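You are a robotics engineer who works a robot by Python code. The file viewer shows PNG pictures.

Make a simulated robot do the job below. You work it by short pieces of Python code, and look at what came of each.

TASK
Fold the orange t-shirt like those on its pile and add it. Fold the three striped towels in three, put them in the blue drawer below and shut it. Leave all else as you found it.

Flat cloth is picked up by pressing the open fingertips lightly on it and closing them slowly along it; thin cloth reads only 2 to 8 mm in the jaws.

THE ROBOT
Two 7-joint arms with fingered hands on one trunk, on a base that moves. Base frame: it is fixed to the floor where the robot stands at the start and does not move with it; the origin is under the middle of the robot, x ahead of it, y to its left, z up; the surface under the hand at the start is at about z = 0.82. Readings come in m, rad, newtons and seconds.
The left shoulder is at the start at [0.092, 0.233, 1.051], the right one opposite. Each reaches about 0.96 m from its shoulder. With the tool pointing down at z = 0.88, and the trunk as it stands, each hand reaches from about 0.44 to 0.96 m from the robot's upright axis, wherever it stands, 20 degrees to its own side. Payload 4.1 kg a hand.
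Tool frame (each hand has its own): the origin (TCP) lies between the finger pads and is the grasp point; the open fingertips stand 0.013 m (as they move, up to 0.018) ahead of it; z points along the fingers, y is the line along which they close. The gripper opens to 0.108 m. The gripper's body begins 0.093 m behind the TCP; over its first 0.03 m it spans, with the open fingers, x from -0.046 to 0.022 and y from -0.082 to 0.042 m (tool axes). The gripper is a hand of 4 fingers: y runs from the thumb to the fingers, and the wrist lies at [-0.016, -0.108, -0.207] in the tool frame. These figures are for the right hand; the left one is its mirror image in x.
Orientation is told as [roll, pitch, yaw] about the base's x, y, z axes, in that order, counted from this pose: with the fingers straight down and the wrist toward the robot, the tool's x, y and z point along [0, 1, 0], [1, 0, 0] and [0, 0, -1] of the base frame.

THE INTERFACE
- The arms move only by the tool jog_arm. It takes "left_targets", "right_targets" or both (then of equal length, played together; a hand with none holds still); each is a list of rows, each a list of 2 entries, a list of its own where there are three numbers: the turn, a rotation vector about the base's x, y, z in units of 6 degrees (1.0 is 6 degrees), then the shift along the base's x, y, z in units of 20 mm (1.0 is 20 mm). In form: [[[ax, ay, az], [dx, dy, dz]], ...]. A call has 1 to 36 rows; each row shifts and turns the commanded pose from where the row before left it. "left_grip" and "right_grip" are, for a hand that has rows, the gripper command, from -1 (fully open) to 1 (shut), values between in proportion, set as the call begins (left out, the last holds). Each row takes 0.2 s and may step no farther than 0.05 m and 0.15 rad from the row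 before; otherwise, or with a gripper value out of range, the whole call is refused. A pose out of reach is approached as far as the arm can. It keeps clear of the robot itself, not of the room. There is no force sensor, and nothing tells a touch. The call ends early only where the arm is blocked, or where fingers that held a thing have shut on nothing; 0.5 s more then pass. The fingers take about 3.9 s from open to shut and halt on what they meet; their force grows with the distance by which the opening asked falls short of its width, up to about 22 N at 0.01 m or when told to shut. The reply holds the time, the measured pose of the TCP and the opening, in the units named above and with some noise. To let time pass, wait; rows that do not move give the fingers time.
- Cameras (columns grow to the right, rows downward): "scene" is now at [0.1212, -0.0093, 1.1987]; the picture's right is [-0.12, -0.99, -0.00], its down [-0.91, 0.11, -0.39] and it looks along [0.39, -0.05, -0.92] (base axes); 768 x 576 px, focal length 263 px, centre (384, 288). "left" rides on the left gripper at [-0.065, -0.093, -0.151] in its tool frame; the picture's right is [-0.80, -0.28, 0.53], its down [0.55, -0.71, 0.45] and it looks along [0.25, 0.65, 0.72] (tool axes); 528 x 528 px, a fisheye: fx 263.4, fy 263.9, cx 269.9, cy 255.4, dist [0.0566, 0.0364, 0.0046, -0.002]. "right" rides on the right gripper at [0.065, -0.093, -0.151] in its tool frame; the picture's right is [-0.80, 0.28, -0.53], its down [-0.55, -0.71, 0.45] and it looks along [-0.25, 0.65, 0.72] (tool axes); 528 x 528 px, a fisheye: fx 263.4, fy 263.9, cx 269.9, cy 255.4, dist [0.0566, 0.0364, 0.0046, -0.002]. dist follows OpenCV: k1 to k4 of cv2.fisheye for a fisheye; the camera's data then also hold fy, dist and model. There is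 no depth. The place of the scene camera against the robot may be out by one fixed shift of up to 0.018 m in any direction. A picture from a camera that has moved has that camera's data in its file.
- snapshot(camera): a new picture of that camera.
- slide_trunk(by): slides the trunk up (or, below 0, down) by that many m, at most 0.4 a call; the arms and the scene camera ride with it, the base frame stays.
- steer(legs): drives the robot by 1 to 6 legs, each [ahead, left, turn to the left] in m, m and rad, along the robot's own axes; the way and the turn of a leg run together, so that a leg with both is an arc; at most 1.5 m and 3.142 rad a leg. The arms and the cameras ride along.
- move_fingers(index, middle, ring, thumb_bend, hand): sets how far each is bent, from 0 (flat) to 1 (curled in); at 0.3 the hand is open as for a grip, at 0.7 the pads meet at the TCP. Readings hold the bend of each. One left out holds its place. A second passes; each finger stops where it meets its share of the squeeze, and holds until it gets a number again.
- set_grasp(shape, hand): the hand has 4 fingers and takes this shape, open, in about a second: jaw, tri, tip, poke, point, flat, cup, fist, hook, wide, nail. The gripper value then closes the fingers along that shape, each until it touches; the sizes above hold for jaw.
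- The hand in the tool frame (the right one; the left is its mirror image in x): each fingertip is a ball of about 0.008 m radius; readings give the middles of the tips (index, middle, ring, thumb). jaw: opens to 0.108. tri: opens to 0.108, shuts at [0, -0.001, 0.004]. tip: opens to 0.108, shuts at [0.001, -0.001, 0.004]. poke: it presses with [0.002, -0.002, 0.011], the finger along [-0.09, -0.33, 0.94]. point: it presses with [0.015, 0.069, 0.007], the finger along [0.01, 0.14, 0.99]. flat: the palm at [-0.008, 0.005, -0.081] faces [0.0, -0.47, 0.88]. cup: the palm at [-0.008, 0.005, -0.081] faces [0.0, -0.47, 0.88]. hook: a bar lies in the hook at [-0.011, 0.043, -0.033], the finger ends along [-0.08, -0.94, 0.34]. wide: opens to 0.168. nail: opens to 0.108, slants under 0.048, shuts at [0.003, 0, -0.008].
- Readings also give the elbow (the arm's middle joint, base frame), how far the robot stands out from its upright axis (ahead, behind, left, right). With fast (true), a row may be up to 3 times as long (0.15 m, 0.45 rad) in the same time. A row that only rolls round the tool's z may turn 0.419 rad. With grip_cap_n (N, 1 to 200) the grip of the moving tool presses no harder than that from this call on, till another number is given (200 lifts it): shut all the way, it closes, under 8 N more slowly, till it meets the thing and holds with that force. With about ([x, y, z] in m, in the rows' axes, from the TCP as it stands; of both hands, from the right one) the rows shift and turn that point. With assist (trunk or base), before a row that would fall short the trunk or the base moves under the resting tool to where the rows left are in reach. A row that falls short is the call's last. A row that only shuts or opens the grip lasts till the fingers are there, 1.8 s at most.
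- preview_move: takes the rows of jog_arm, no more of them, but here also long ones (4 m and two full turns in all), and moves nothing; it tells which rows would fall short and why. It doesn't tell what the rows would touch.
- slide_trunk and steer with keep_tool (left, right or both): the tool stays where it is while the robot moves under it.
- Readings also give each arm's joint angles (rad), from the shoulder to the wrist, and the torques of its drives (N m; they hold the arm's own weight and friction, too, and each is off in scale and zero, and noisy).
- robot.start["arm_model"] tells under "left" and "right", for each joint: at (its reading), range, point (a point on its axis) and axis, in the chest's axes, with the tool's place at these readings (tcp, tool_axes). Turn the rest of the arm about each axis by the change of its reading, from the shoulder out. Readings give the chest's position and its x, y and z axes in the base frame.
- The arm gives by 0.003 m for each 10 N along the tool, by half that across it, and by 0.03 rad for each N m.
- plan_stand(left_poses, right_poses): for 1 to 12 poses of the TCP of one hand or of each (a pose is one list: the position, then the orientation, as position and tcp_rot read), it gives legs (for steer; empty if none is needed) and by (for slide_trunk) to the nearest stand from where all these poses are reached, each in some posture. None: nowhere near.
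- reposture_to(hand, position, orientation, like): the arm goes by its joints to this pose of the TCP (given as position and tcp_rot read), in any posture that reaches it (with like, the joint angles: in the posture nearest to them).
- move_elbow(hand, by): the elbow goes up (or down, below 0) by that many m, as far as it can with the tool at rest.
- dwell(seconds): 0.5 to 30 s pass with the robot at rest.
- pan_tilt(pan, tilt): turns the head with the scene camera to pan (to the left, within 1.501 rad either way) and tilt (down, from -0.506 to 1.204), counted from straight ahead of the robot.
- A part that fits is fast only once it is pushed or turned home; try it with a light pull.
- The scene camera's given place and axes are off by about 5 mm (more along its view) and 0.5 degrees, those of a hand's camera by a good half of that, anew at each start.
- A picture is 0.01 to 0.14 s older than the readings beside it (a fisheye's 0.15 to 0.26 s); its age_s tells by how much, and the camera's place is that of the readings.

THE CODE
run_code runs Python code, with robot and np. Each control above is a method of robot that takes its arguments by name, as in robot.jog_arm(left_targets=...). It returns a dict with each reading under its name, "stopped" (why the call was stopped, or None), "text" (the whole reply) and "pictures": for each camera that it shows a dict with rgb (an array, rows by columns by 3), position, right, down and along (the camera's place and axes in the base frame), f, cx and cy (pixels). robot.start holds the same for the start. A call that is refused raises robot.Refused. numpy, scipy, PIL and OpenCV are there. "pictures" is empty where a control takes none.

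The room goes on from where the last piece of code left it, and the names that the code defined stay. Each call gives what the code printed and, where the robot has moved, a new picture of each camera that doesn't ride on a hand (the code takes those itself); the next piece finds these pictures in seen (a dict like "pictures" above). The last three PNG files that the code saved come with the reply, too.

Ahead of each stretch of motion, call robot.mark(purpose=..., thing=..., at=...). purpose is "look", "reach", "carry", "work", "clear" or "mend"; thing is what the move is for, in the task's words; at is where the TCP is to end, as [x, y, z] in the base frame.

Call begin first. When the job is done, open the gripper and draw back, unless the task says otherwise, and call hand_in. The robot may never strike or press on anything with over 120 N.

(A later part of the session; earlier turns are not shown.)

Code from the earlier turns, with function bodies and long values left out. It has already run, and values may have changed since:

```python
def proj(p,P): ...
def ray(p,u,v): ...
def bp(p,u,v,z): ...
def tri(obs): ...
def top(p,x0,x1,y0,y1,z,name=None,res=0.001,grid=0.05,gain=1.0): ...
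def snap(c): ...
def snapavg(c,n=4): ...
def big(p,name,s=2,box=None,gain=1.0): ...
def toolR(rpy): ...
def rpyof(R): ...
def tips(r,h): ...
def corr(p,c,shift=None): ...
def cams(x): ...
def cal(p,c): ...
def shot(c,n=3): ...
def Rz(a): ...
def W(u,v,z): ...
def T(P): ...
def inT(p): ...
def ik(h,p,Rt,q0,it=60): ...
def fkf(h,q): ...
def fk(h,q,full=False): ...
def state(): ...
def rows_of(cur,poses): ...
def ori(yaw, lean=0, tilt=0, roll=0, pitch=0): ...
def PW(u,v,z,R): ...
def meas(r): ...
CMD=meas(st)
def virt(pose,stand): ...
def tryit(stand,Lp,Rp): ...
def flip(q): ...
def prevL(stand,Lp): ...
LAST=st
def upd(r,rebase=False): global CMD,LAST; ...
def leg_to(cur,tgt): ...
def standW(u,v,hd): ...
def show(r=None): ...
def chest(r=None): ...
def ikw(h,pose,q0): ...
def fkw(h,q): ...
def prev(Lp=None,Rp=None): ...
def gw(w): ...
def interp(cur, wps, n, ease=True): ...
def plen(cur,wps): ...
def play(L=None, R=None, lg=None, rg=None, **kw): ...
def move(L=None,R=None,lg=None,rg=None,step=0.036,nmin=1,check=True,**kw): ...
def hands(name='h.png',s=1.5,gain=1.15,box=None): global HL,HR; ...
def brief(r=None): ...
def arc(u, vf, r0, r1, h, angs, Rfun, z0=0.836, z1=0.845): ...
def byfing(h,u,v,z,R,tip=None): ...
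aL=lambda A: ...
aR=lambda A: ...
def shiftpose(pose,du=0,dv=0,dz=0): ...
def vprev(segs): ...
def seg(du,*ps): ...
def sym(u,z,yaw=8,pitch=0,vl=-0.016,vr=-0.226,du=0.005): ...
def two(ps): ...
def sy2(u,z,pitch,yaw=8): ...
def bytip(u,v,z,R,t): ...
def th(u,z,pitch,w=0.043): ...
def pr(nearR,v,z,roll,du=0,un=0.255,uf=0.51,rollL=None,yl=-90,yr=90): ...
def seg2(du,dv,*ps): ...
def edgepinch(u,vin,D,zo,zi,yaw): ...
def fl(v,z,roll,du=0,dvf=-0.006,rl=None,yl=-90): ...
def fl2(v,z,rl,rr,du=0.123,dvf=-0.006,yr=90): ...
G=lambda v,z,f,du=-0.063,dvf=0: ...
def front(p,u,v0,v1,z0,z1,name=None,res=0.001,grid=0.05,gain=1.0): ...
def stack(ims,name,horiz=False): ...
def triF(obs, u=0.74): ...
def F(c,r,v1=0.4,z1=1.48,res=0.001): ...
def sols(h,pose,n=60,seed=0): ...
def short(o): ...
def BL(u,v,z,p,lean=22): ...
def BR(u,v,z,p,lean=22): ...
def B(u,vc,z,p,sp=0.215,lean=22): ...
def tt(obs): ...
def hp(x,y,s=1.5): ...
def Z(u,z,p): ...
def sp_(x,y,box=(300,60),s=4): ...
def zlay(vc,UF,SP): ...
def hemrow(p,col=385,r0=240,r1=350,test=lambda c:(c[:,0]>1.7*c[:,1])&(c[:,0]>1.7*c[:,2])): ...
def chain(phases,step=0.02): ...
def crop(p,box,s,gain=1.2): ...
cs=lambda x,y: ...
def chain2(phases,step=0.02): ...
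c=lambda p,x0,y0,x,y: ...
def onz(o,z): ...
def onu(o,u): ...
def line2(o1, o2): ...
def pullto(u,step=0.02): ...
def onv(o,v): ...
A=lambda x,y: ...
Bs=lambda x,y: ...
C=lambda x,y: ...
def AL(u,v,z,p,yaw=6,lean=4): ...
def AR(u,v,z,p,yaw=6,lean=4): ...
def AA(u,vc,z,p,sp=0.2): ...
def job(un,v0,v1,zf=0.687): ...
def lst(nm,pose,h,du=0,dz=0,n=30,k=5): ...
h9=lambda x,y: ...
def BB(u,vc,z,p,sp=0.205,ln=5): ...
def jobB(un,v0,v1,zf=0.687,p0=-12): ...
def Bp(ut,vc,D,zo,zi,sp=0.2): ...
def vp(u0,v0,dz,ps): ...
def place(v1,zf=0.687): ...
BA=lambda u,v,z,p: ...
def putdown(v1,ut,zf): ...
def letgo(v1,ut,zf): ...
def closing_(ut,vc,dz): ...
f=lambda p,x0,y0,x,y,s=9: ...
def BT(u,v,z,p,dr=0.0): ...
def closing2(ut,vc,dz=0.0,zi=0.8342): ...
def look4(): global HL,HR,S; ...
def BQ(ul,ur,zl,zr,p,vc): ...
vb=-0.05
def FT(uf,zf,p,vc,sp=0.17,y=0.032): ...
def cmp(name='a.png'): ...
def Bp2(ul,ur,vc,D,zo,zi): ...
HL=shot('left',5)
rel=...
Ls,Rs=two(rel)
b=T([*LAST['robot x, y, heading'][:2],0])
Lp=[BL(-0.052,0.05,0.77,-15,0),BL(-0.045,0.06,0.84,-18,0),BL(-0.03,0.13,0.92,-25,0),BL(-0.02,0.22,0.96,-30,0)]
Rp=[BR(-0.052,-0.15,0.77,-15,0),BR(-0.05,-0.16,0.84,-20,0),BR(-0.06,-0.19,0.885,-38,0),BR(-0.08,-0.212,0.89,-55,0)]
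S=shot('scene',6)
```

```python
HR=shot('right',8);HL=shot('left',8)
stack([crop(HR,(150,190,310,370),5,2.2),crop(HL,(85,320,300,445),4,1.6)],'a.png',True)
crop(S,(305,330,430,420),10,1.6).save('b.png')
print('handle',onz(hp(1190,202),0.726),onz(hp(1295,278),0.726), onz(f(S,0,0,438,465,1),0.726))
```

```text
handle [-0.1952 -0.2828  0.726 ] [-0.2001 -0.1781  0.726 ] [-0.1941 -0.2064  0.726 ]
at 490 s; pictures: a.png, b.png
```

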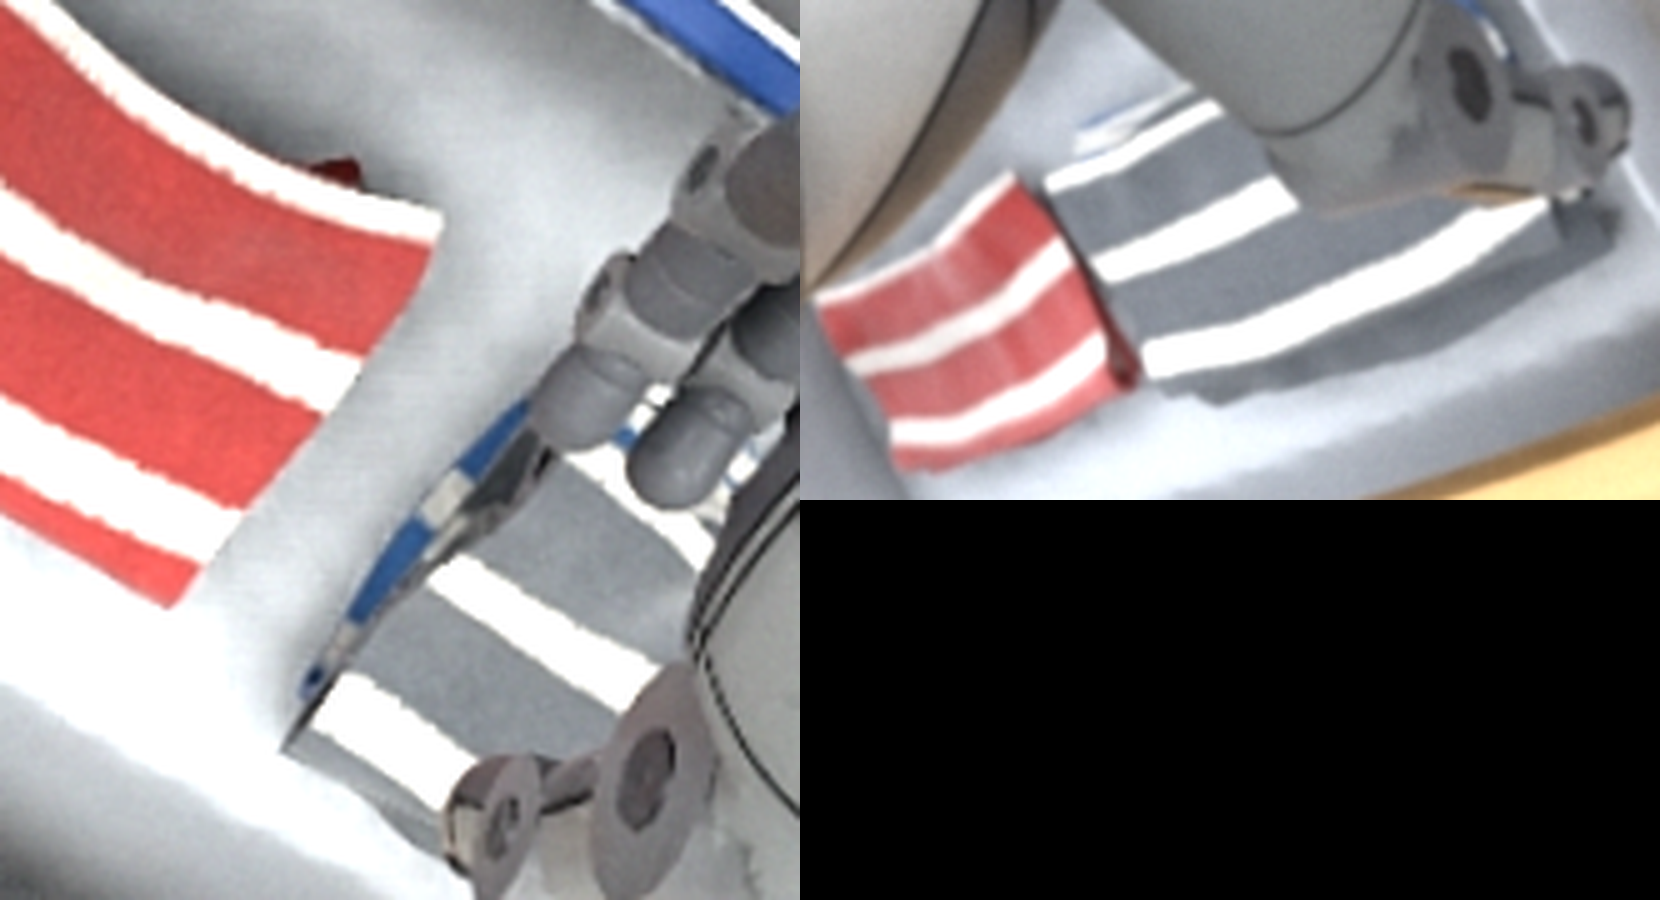

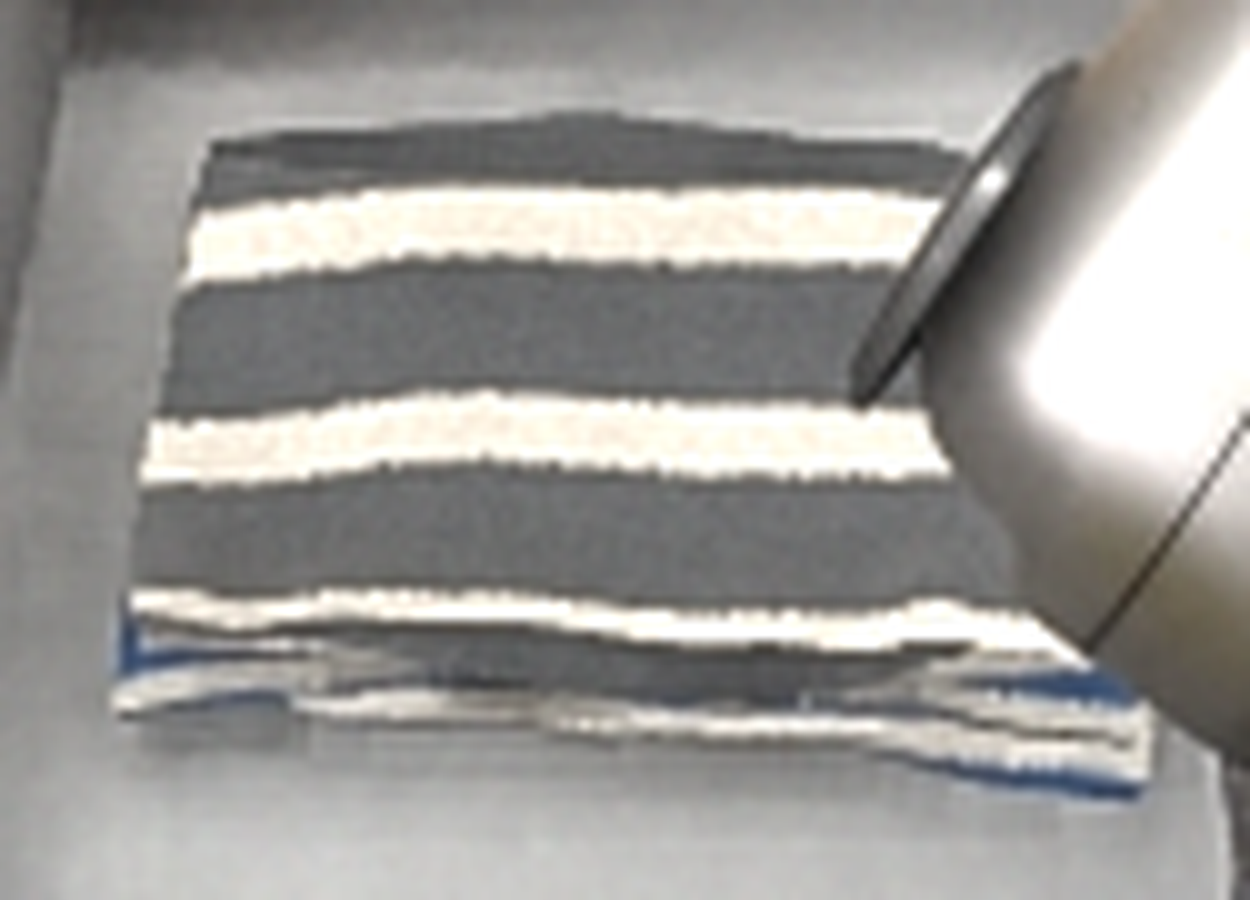

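```python
print('casters',onz(hp(305,128),0.0),onz(hp(443,25),0.0),'stool',onz(hp(155,135),0.0),onz(hp(128,128),0.0))
print(LAST['stands out'])
```

```text
casters [-1.3381  0.192   0.    ] [-1.3302  0.8686  0.    ] stool [-2.1665 -0.4677  0.    ] [-2.481  -0.6306  0.    ]
[0.55, 0.29, 0.66, 0.33]
at 490 s; pictures: none, as the robot has not moved
```

```python
robot.mark(purpose='reach',thing='blue drawer',at=list(W(-0.18,-0.212,0.718)))
leg=leg_to(np.array(LAST['robot x, y, heading']),standW(-0.59,-0.099,0)); print(leg)
r=upd(robot.steer(legs=[list(map(float,leg))]),rebase=True); print(r['stopped']); brief()
b=T([*LAST['robot x, y, heading'][:2],0]); print(b)
r=move(None,[BR(-0.243,-0.212,0.82,-67,0),BR(-0.243,-0.212,0.75,-75,0),BR(-0.236,-0.212,0.724,-76,0),BR(-0.222,-0.212,0.719,-76,0)],step=0.028); brief(); hands('h.png',1.5,1.5)
```

```text
[-0.1579879755420805, 7.013912031296014e-05, 0.003296937443449721]
None
left tcp [-0.1779  0.2217  0.9601] cmd [-0.1779  0.2217  0.9601] w 0.0482 tipz [0.9414 0.941  0.9439 0.9749] tool [ 0.0303  0.004   0.0314  0.0039 -0.0325  0.0017] tau [14.62, 9.35, 4.79, 1.17, 0.87, 0.34, -0.21]
right tcp [-0.2364 -0.2101  0.8902] cmd [-0.2364 -0.2101  0.8902] w 0.0473 tipz [0.8617 0.8616 0.8644 0.9147] tool [ 0.0311  0.0054  0.0322  0.004  -0.0321  0.003 ] tau [20.25, 5.98, 4.82, 3.44, 0.76, 0.47, -0.09]
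[-0.5922 -0.0971  0.    ]
left tcp [-0.178   0.2219  0.9602] cmd [-0.1779  0.2217  0.9601] w 0.0482 tipz [0.9415 0.9411 0.944  0.975 ] tool [ 0.0303  0.004   0.0314  0.0039 -0.0325  0.0017] tau [15.0, 8.95, 4.03, 1.33, 0.82, 0.24, -0.21]
right tcp [-0.222  -0.2126  0.7187] cmd [-0.222 -0.212  0.719] w 0.0473 tipz [0.6872 0.6865 0.6881 0.7491] tool [ 0.0311  0.0054  0.0322  0.004  -0.0321  0.003 ] tau [16.78, 2.81, 4.23, 5.96, 0.53, 0.94, -0.07]
at 494 s; pictures: scene, h.png
```

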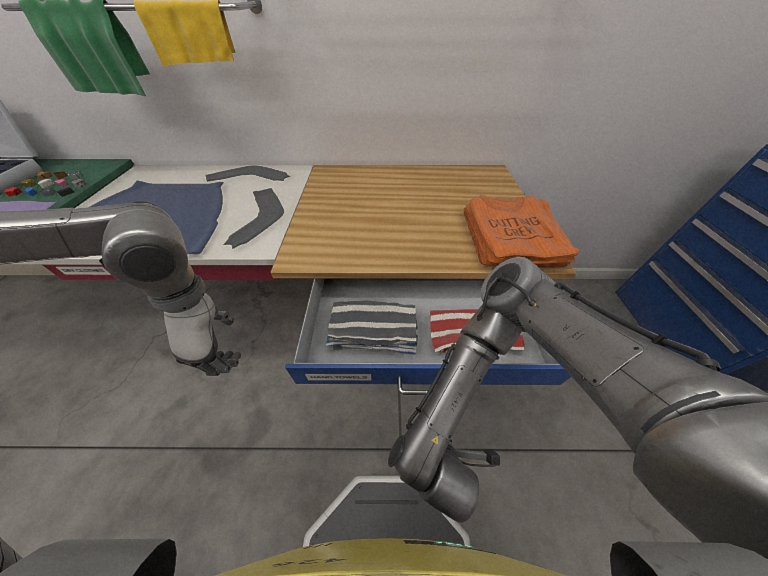

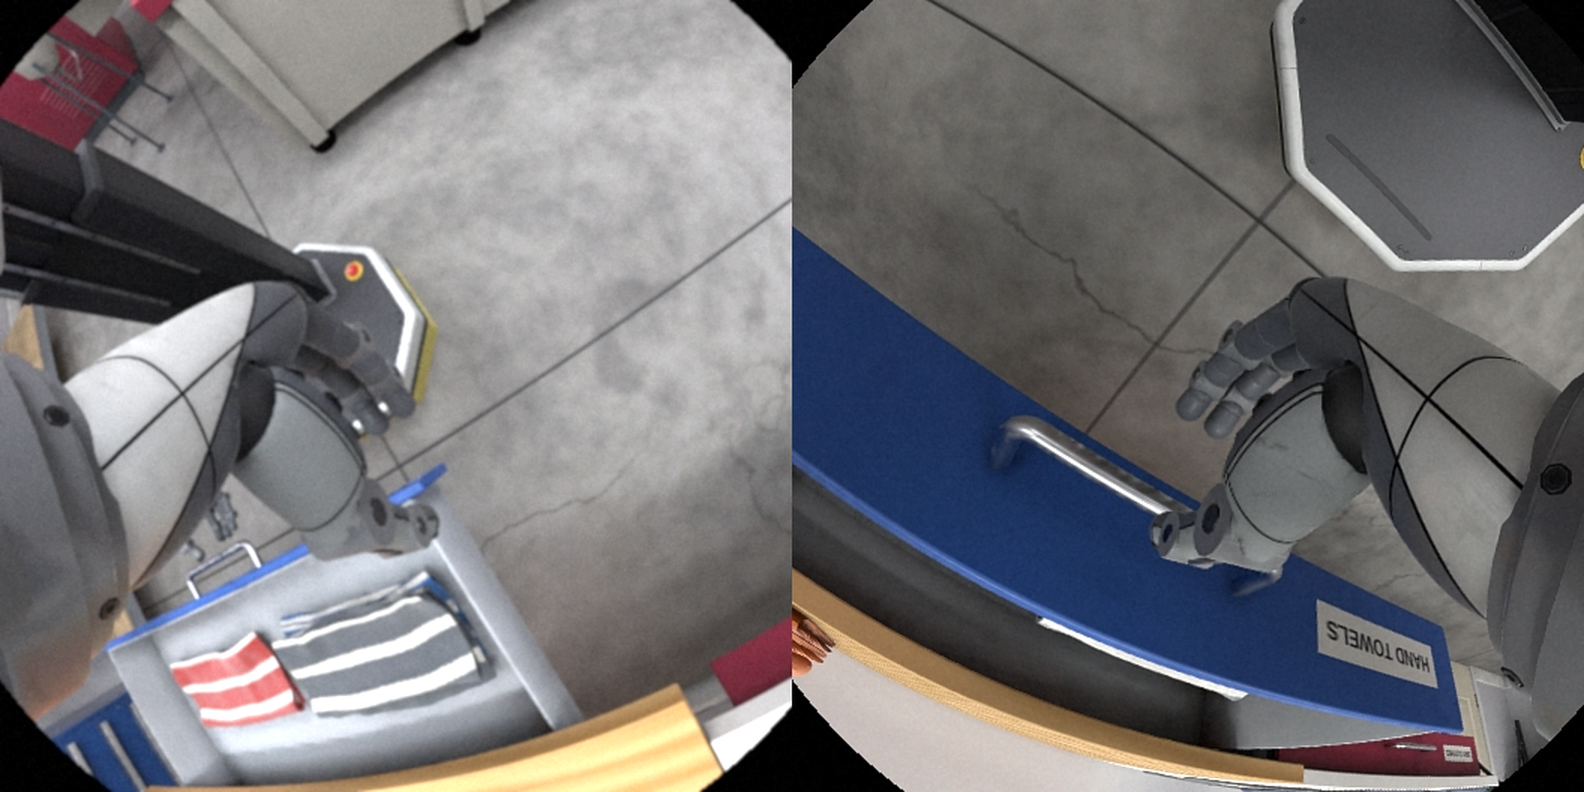

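```python
robot.mark(purpose='work',thing='blue drawer',at=list(W(0.159,-0.212,0.719)))
print(T(LAST['right_elbow']))
us=[-0.206,-0.192,-0.182,-0.174,-0.166,-0.154,-0.137,-0.116,-0.093,-0.069,-0.045,-0.021,0.003,0.027,0.050,0.072,0.092,0.109,0.122,0.132,0.138]
Rs=[BR(u,-0.212,0.719,-76,0) for u in us]
print(short(prev(None,Rs)))
r=play(None,Rs); brief(); print(T(LAST['right_elbow'])); hands('h.png',1.5,1.6)
```

```text
[-0.1511 -0.3262  1.06  ]
every row is in reach
left tcp [-0.178   0.2218  0.9602] cmd [-0.1779  0.2217  0.9601] w 0.0482 tipz [0.9415 0.9411 0.944  0.975 ] tool [ 0.0303  0.004   0.0314  0.0039 -0.0325  0.0017] tau [15.62, 10.2, 4.17, 1.13, 0.85, 0.22, -0.21]
right tcp [ 0.1381 -0.2122  0.719 ] cmd [ 0.138 -0.212  0.719] w 0.0468 tipz [0.6875 0.6867 0.6884 0.7495] tool [ 0.0311  0.0054  0.0322  0.004  -0.0323  0.0035] tau [28.92, 8.07, 5.34, -1.39, -0.44, 0.68, -0.03]
[-0.118 -0.34   1.168]
at 498 s; pictures: scene, h.png
```

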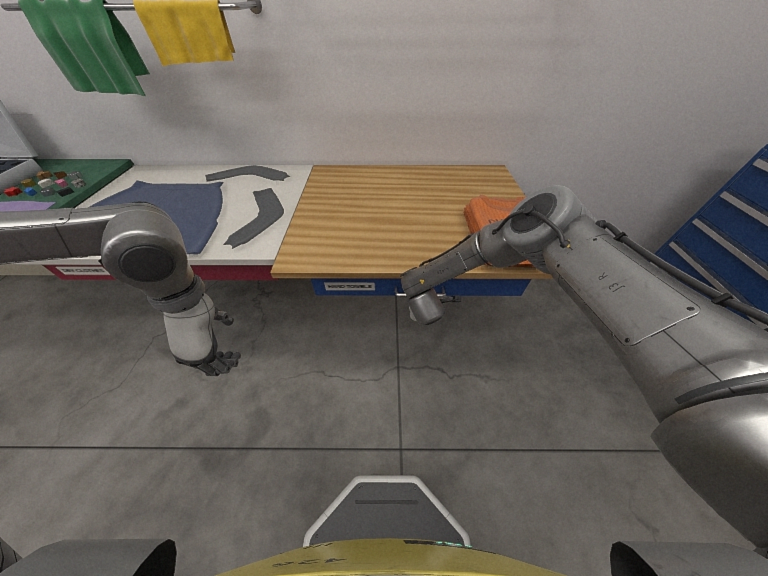

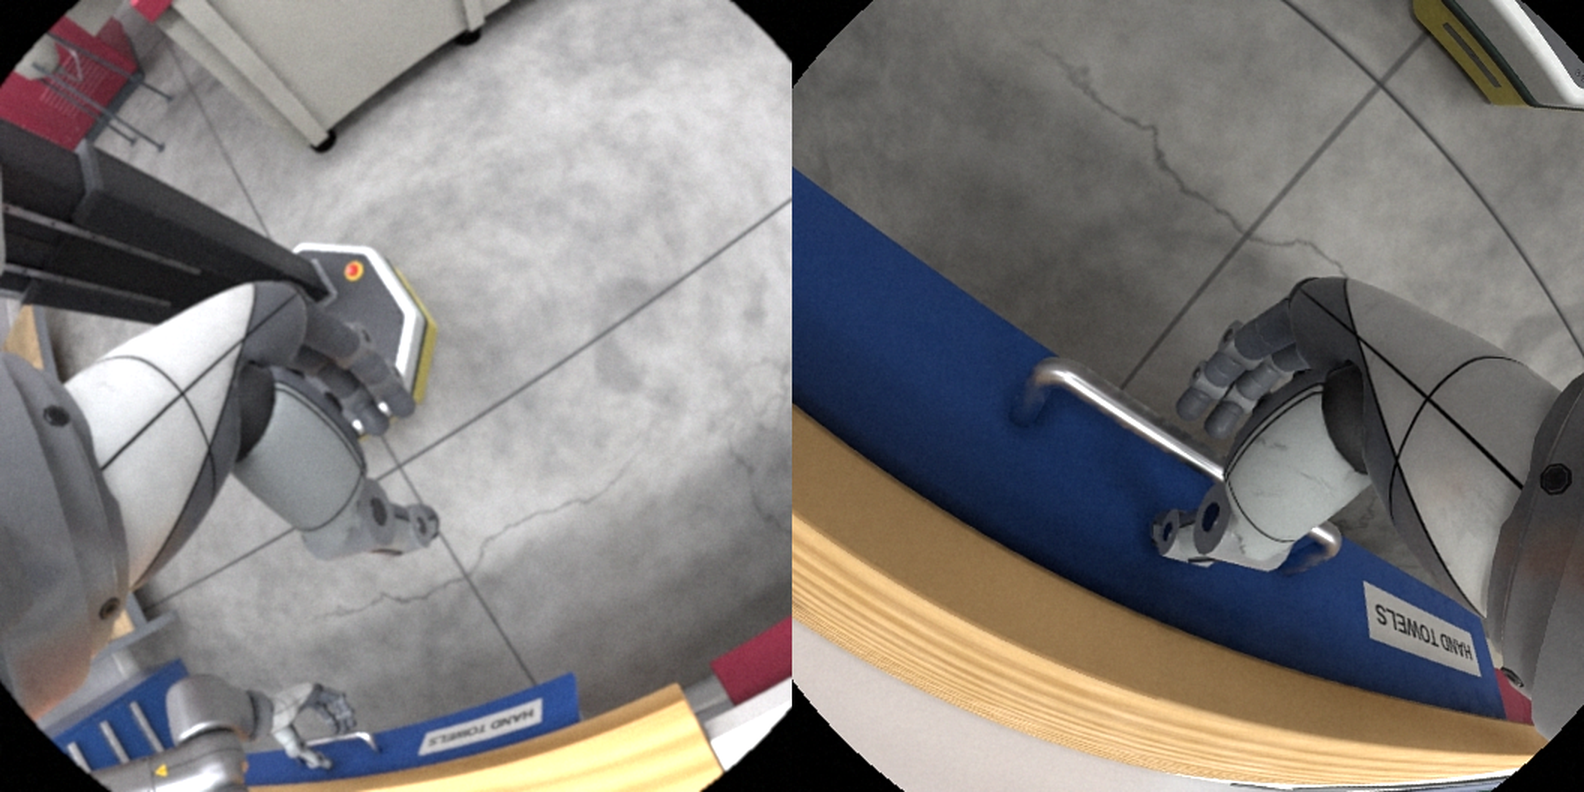

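```python
print('bar',onz(hp(1140,428),0.726))
Rs=[BR(u,-0.212,0.719,-76,0) for u in (0.144,0.150,0.154,0.157,0.159,0.160)]
r=play(None,Rs); brief(); HR=shot('right',3); big(HR,'a.png',2,None,1.7)
```

```text
bar [ 0.1244 -0.243   0.726 ]
OFF right [-0.0073  0.0007  0.0013] 0.018
left tcp [-0.1797  0.2213  0.9609] cmd [-0.1779  0.2217  0.9601] w 0.0482 tipz [0.9422 0.9418 0.9446 0.9758] tool [ 0.0303  0.004   0.0314  0.0039 -0.0325  0.0017] tau [14.99, 10.55, 4.01, 0.67, 0.87, 0.21, -0.29]
right tcp [ 0.1527 -0.2113  0.7203] cmd [ 0.16  -0.212  0.719] w 0.0485 tipz [0.6888 0.688  0.6897 0.7506] tool [ 0.0311  0.0054  0.0322  0.004  -0.0316  0.0024] tau [35.01, 10.06, 6.85, -9.38, -2.44, 0.46, -0.4]
at 500 s; pictures: scene, a.png
```

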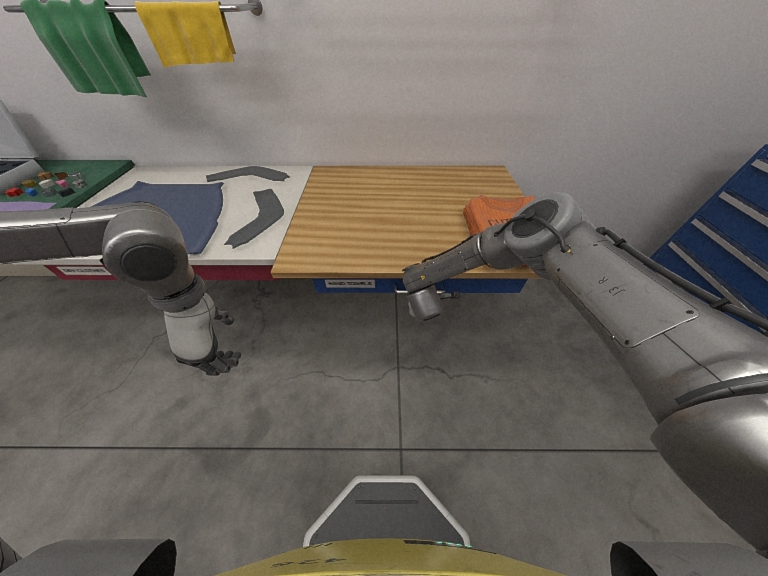

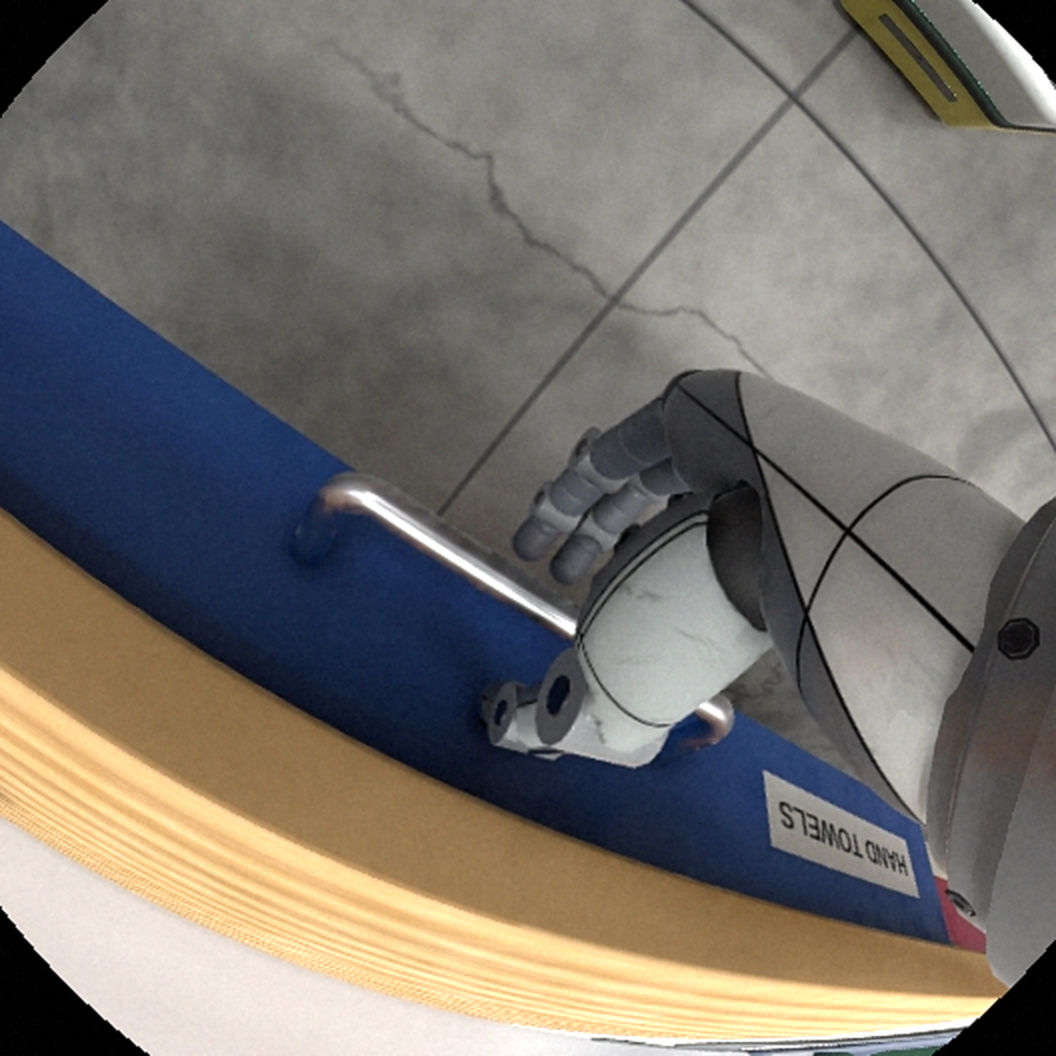

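```python
robot.mark(purpose='clear',thing='blue drawer',at=list(W(-0.12,-0.36,0.86)))
Rs=[BR(u,-0.212,0.719,-76,0) for u in (0.145,0.122,0.095,0.068)]
sv=dict(CMD); CMD['right']=Rs[-1]
Rs+=interp(Rs[-1],[BR(0.02,-0.225,0.735,-74,0),BR(-0.06,-0.29,0.80,-66,0),BR(-0.12,-0.36,0.86,-58,0)],9,ease=False); CMD.update(sv)
Ls=[CMD['left']]*len(Rs)
print(short(prev(Ls,Rs)))
r=play(Ls,Rs,-1,-1); brief(); hands('h.png',1.5,1.5); S=shot('scene',6); crop(S,(250,150,610,330),4.4,1.3).save('a.png')
```

```text
every row is in reach
left tcp [-0.1774  0.2215  0.9602] cmd [-0.1779  0.2217  0.9601] w 0.1027 tipz [0.9258 0.9257 0.9296 0.9893] tool [ 0.0612  0.0043  0.0612  0.0044 -0.0611  0.0018] tau [14.78, 9.46, 4.39, 1.59, 0.73, 0.13, -0.18]
right tcp [-0.1195 -0.3605  0.8594] cmd [-0.12 -0.36  0.86] w 0.1034 tipz [0.8057 0.8051 0.807  0.911 ] tool [ 0.061   0.0035  0.0615  0.004  -0.0623  0.0025] tau [19.32, 4.42, 5.25, 2.96, 0.37, 0.48, 0.0]
at 503 s; pictures: scene, h.png, a.png
```

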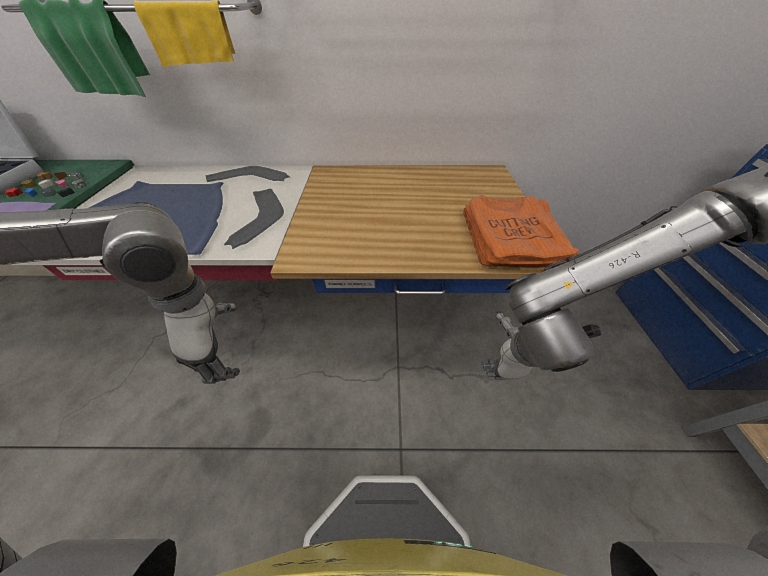

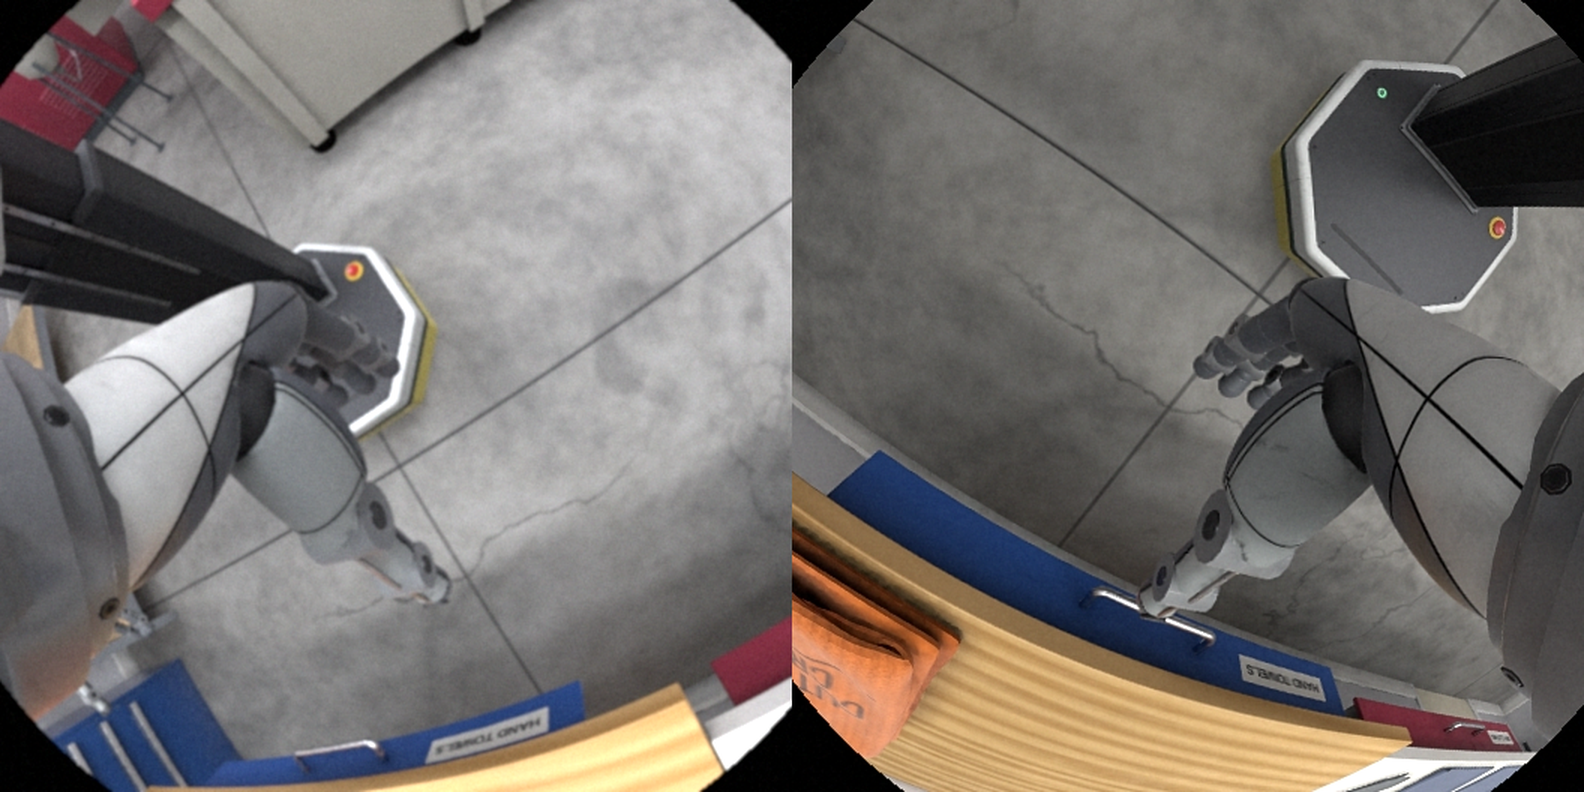

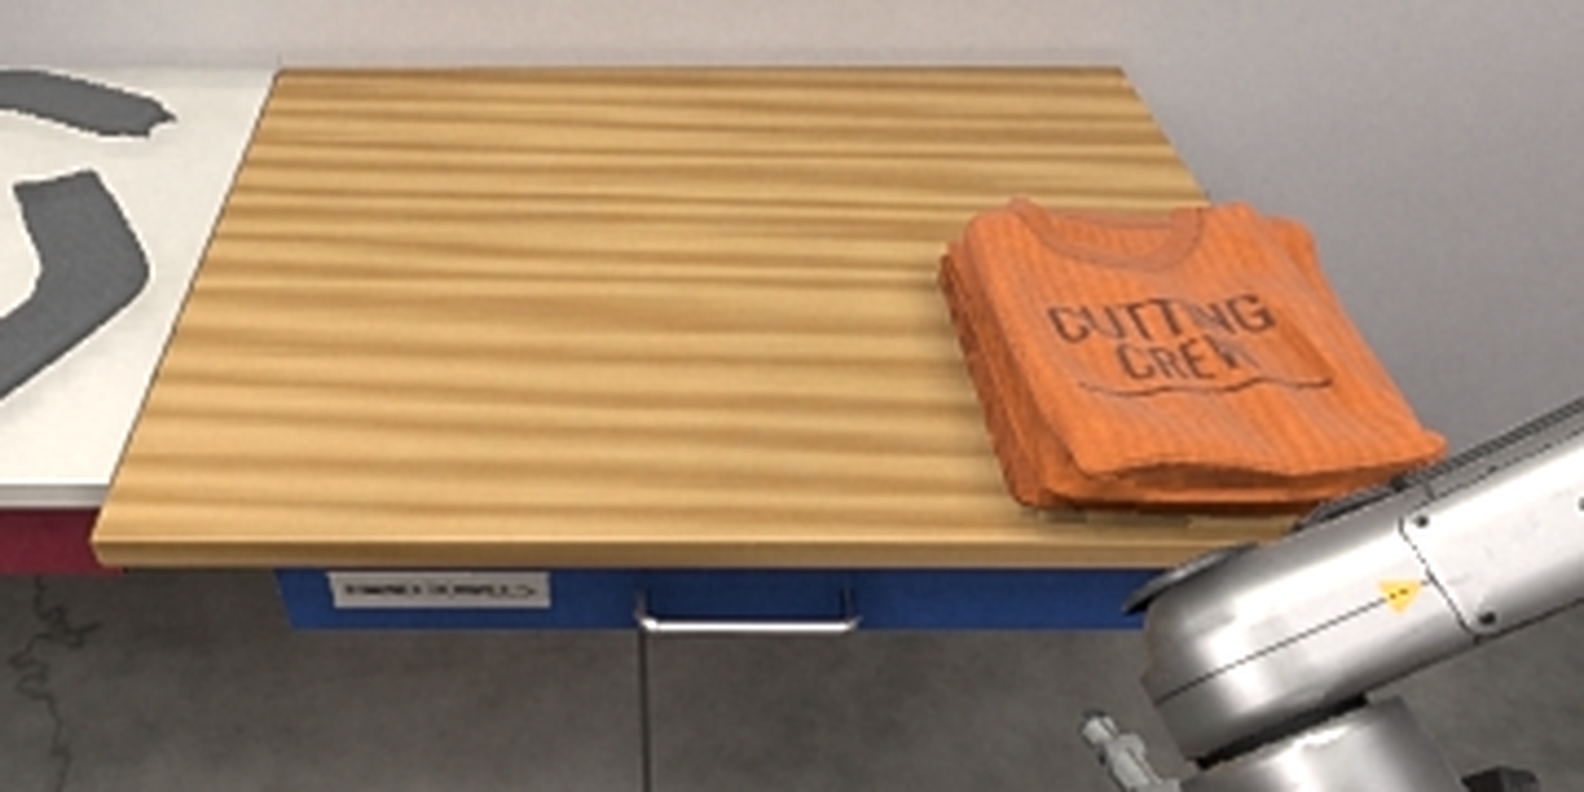

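```python
print('handle L',tt([hp(378,745),hp(1212,637),f(S,250,150,645,624,4.4)]),'R',tt([hp(297,754),hp(1097,592),f(S,250,150,855,624,4.4)]))
print(onz(hp(1120,601),0.726),onz(hp(340,747),0.726))
S0=robot.start['pictures']['scene']
stack([crop(S0,(0,0,768,576),1.05,1.1),crop(S,(0,0,768,576),1.05,1.1)],'a.png',True)
try:
    stack([top(inT(cal(S0,'scene')),0.1,0.85,-0.75,1.0,0.82,res=0.0012,gain=1.1),top(inT(S),0.1,0.85,-0.75,1.0,0.82,res=0.0012,gain=1.1)],'b.png')
except Exception as e: print(e)
```

```text
handle L (array([ 0.1439, -0.1268,  0.722 ]), [[-0.3, 0.9], [-1.1, 0.8], [-0.6, 1.1]]) R (array([ 0.1383, -0.288 ,  0.7265]), [[-0.5, 2.9], [-0.2, -0.9], [-0.7, 1.6]])
[ 0.1383 -0.2585  0.726 ] [ 0.1302 -0.1867  0.726 ]
at 503 s; pictures: a.png, b.png
```

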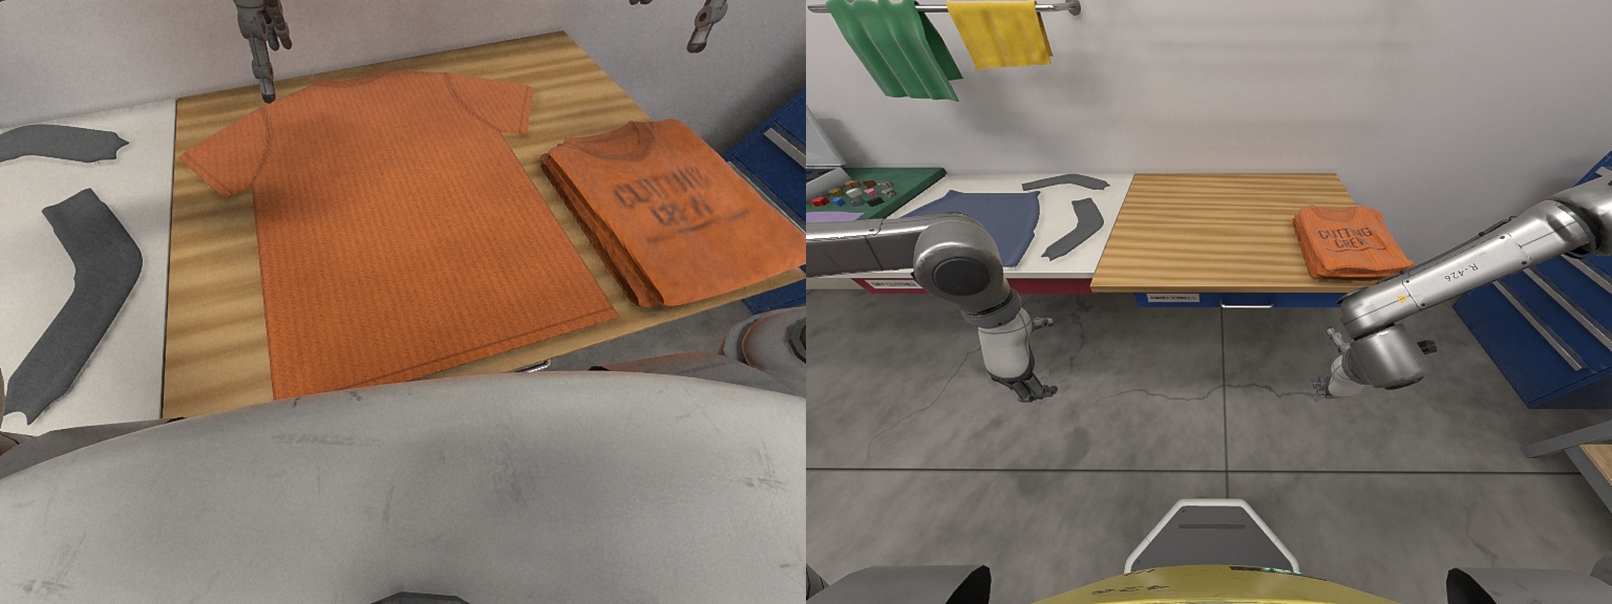

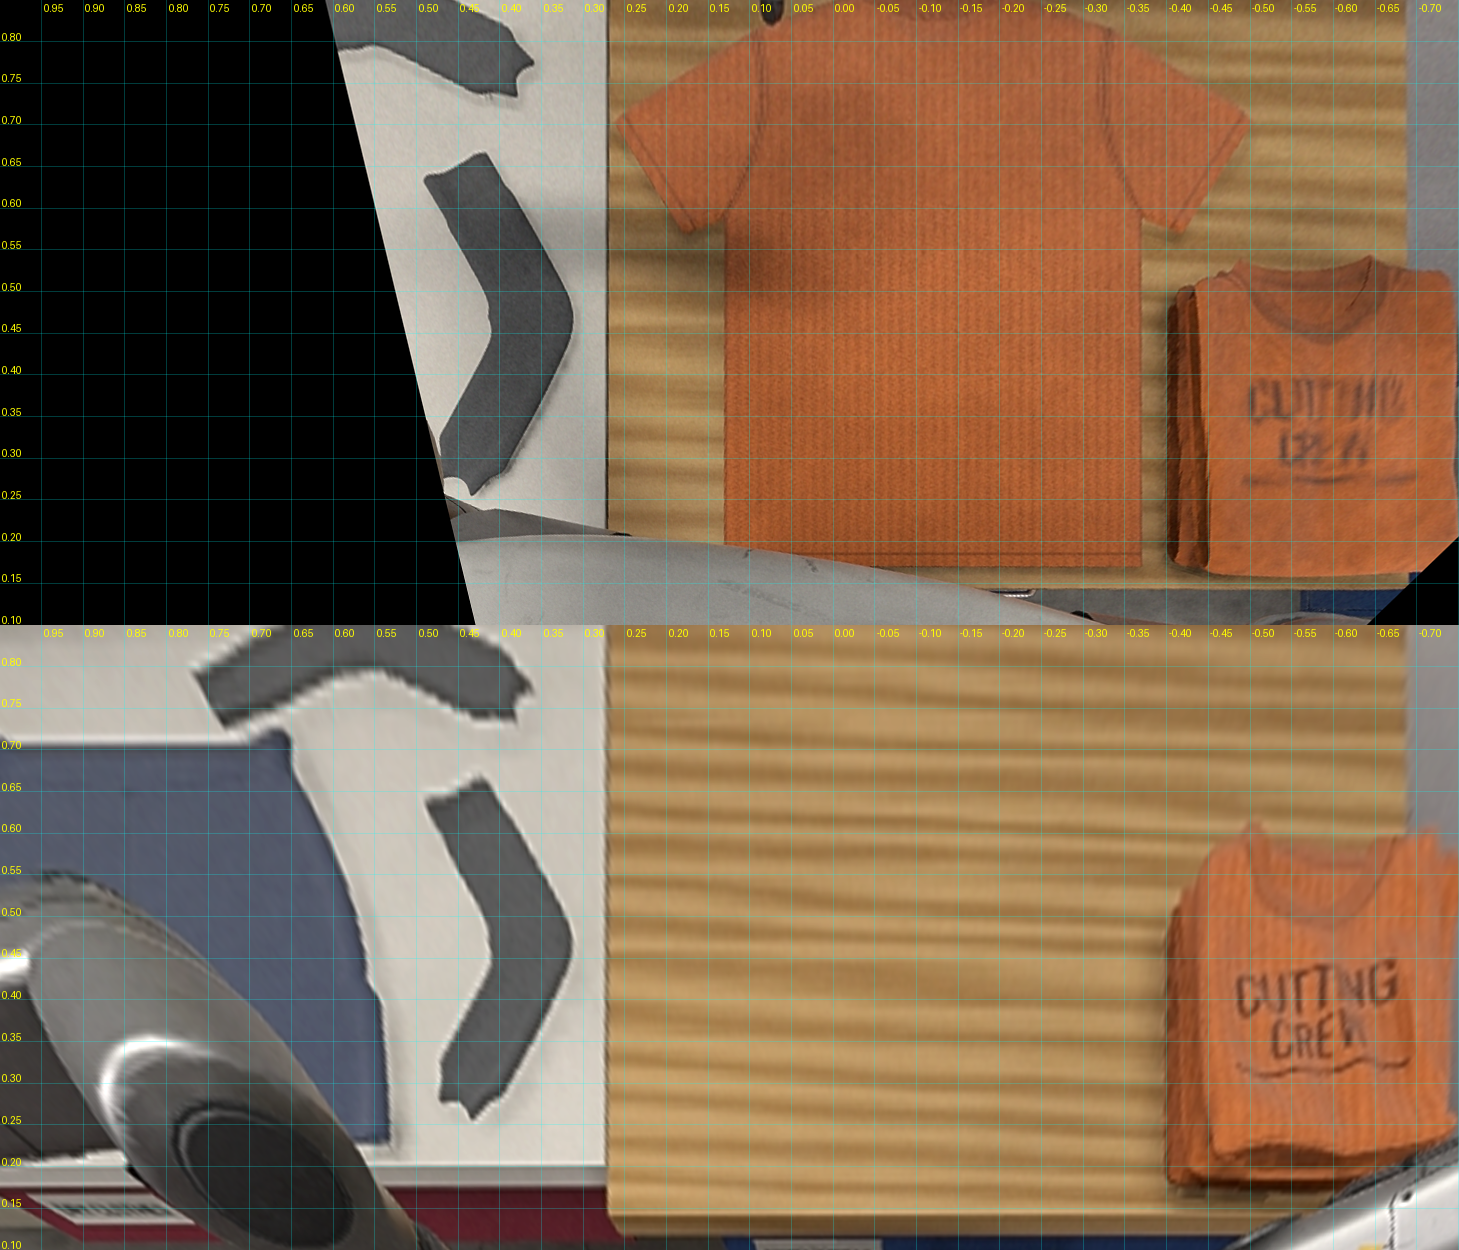

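Request:
hand_in()

```text
Handed in.
```

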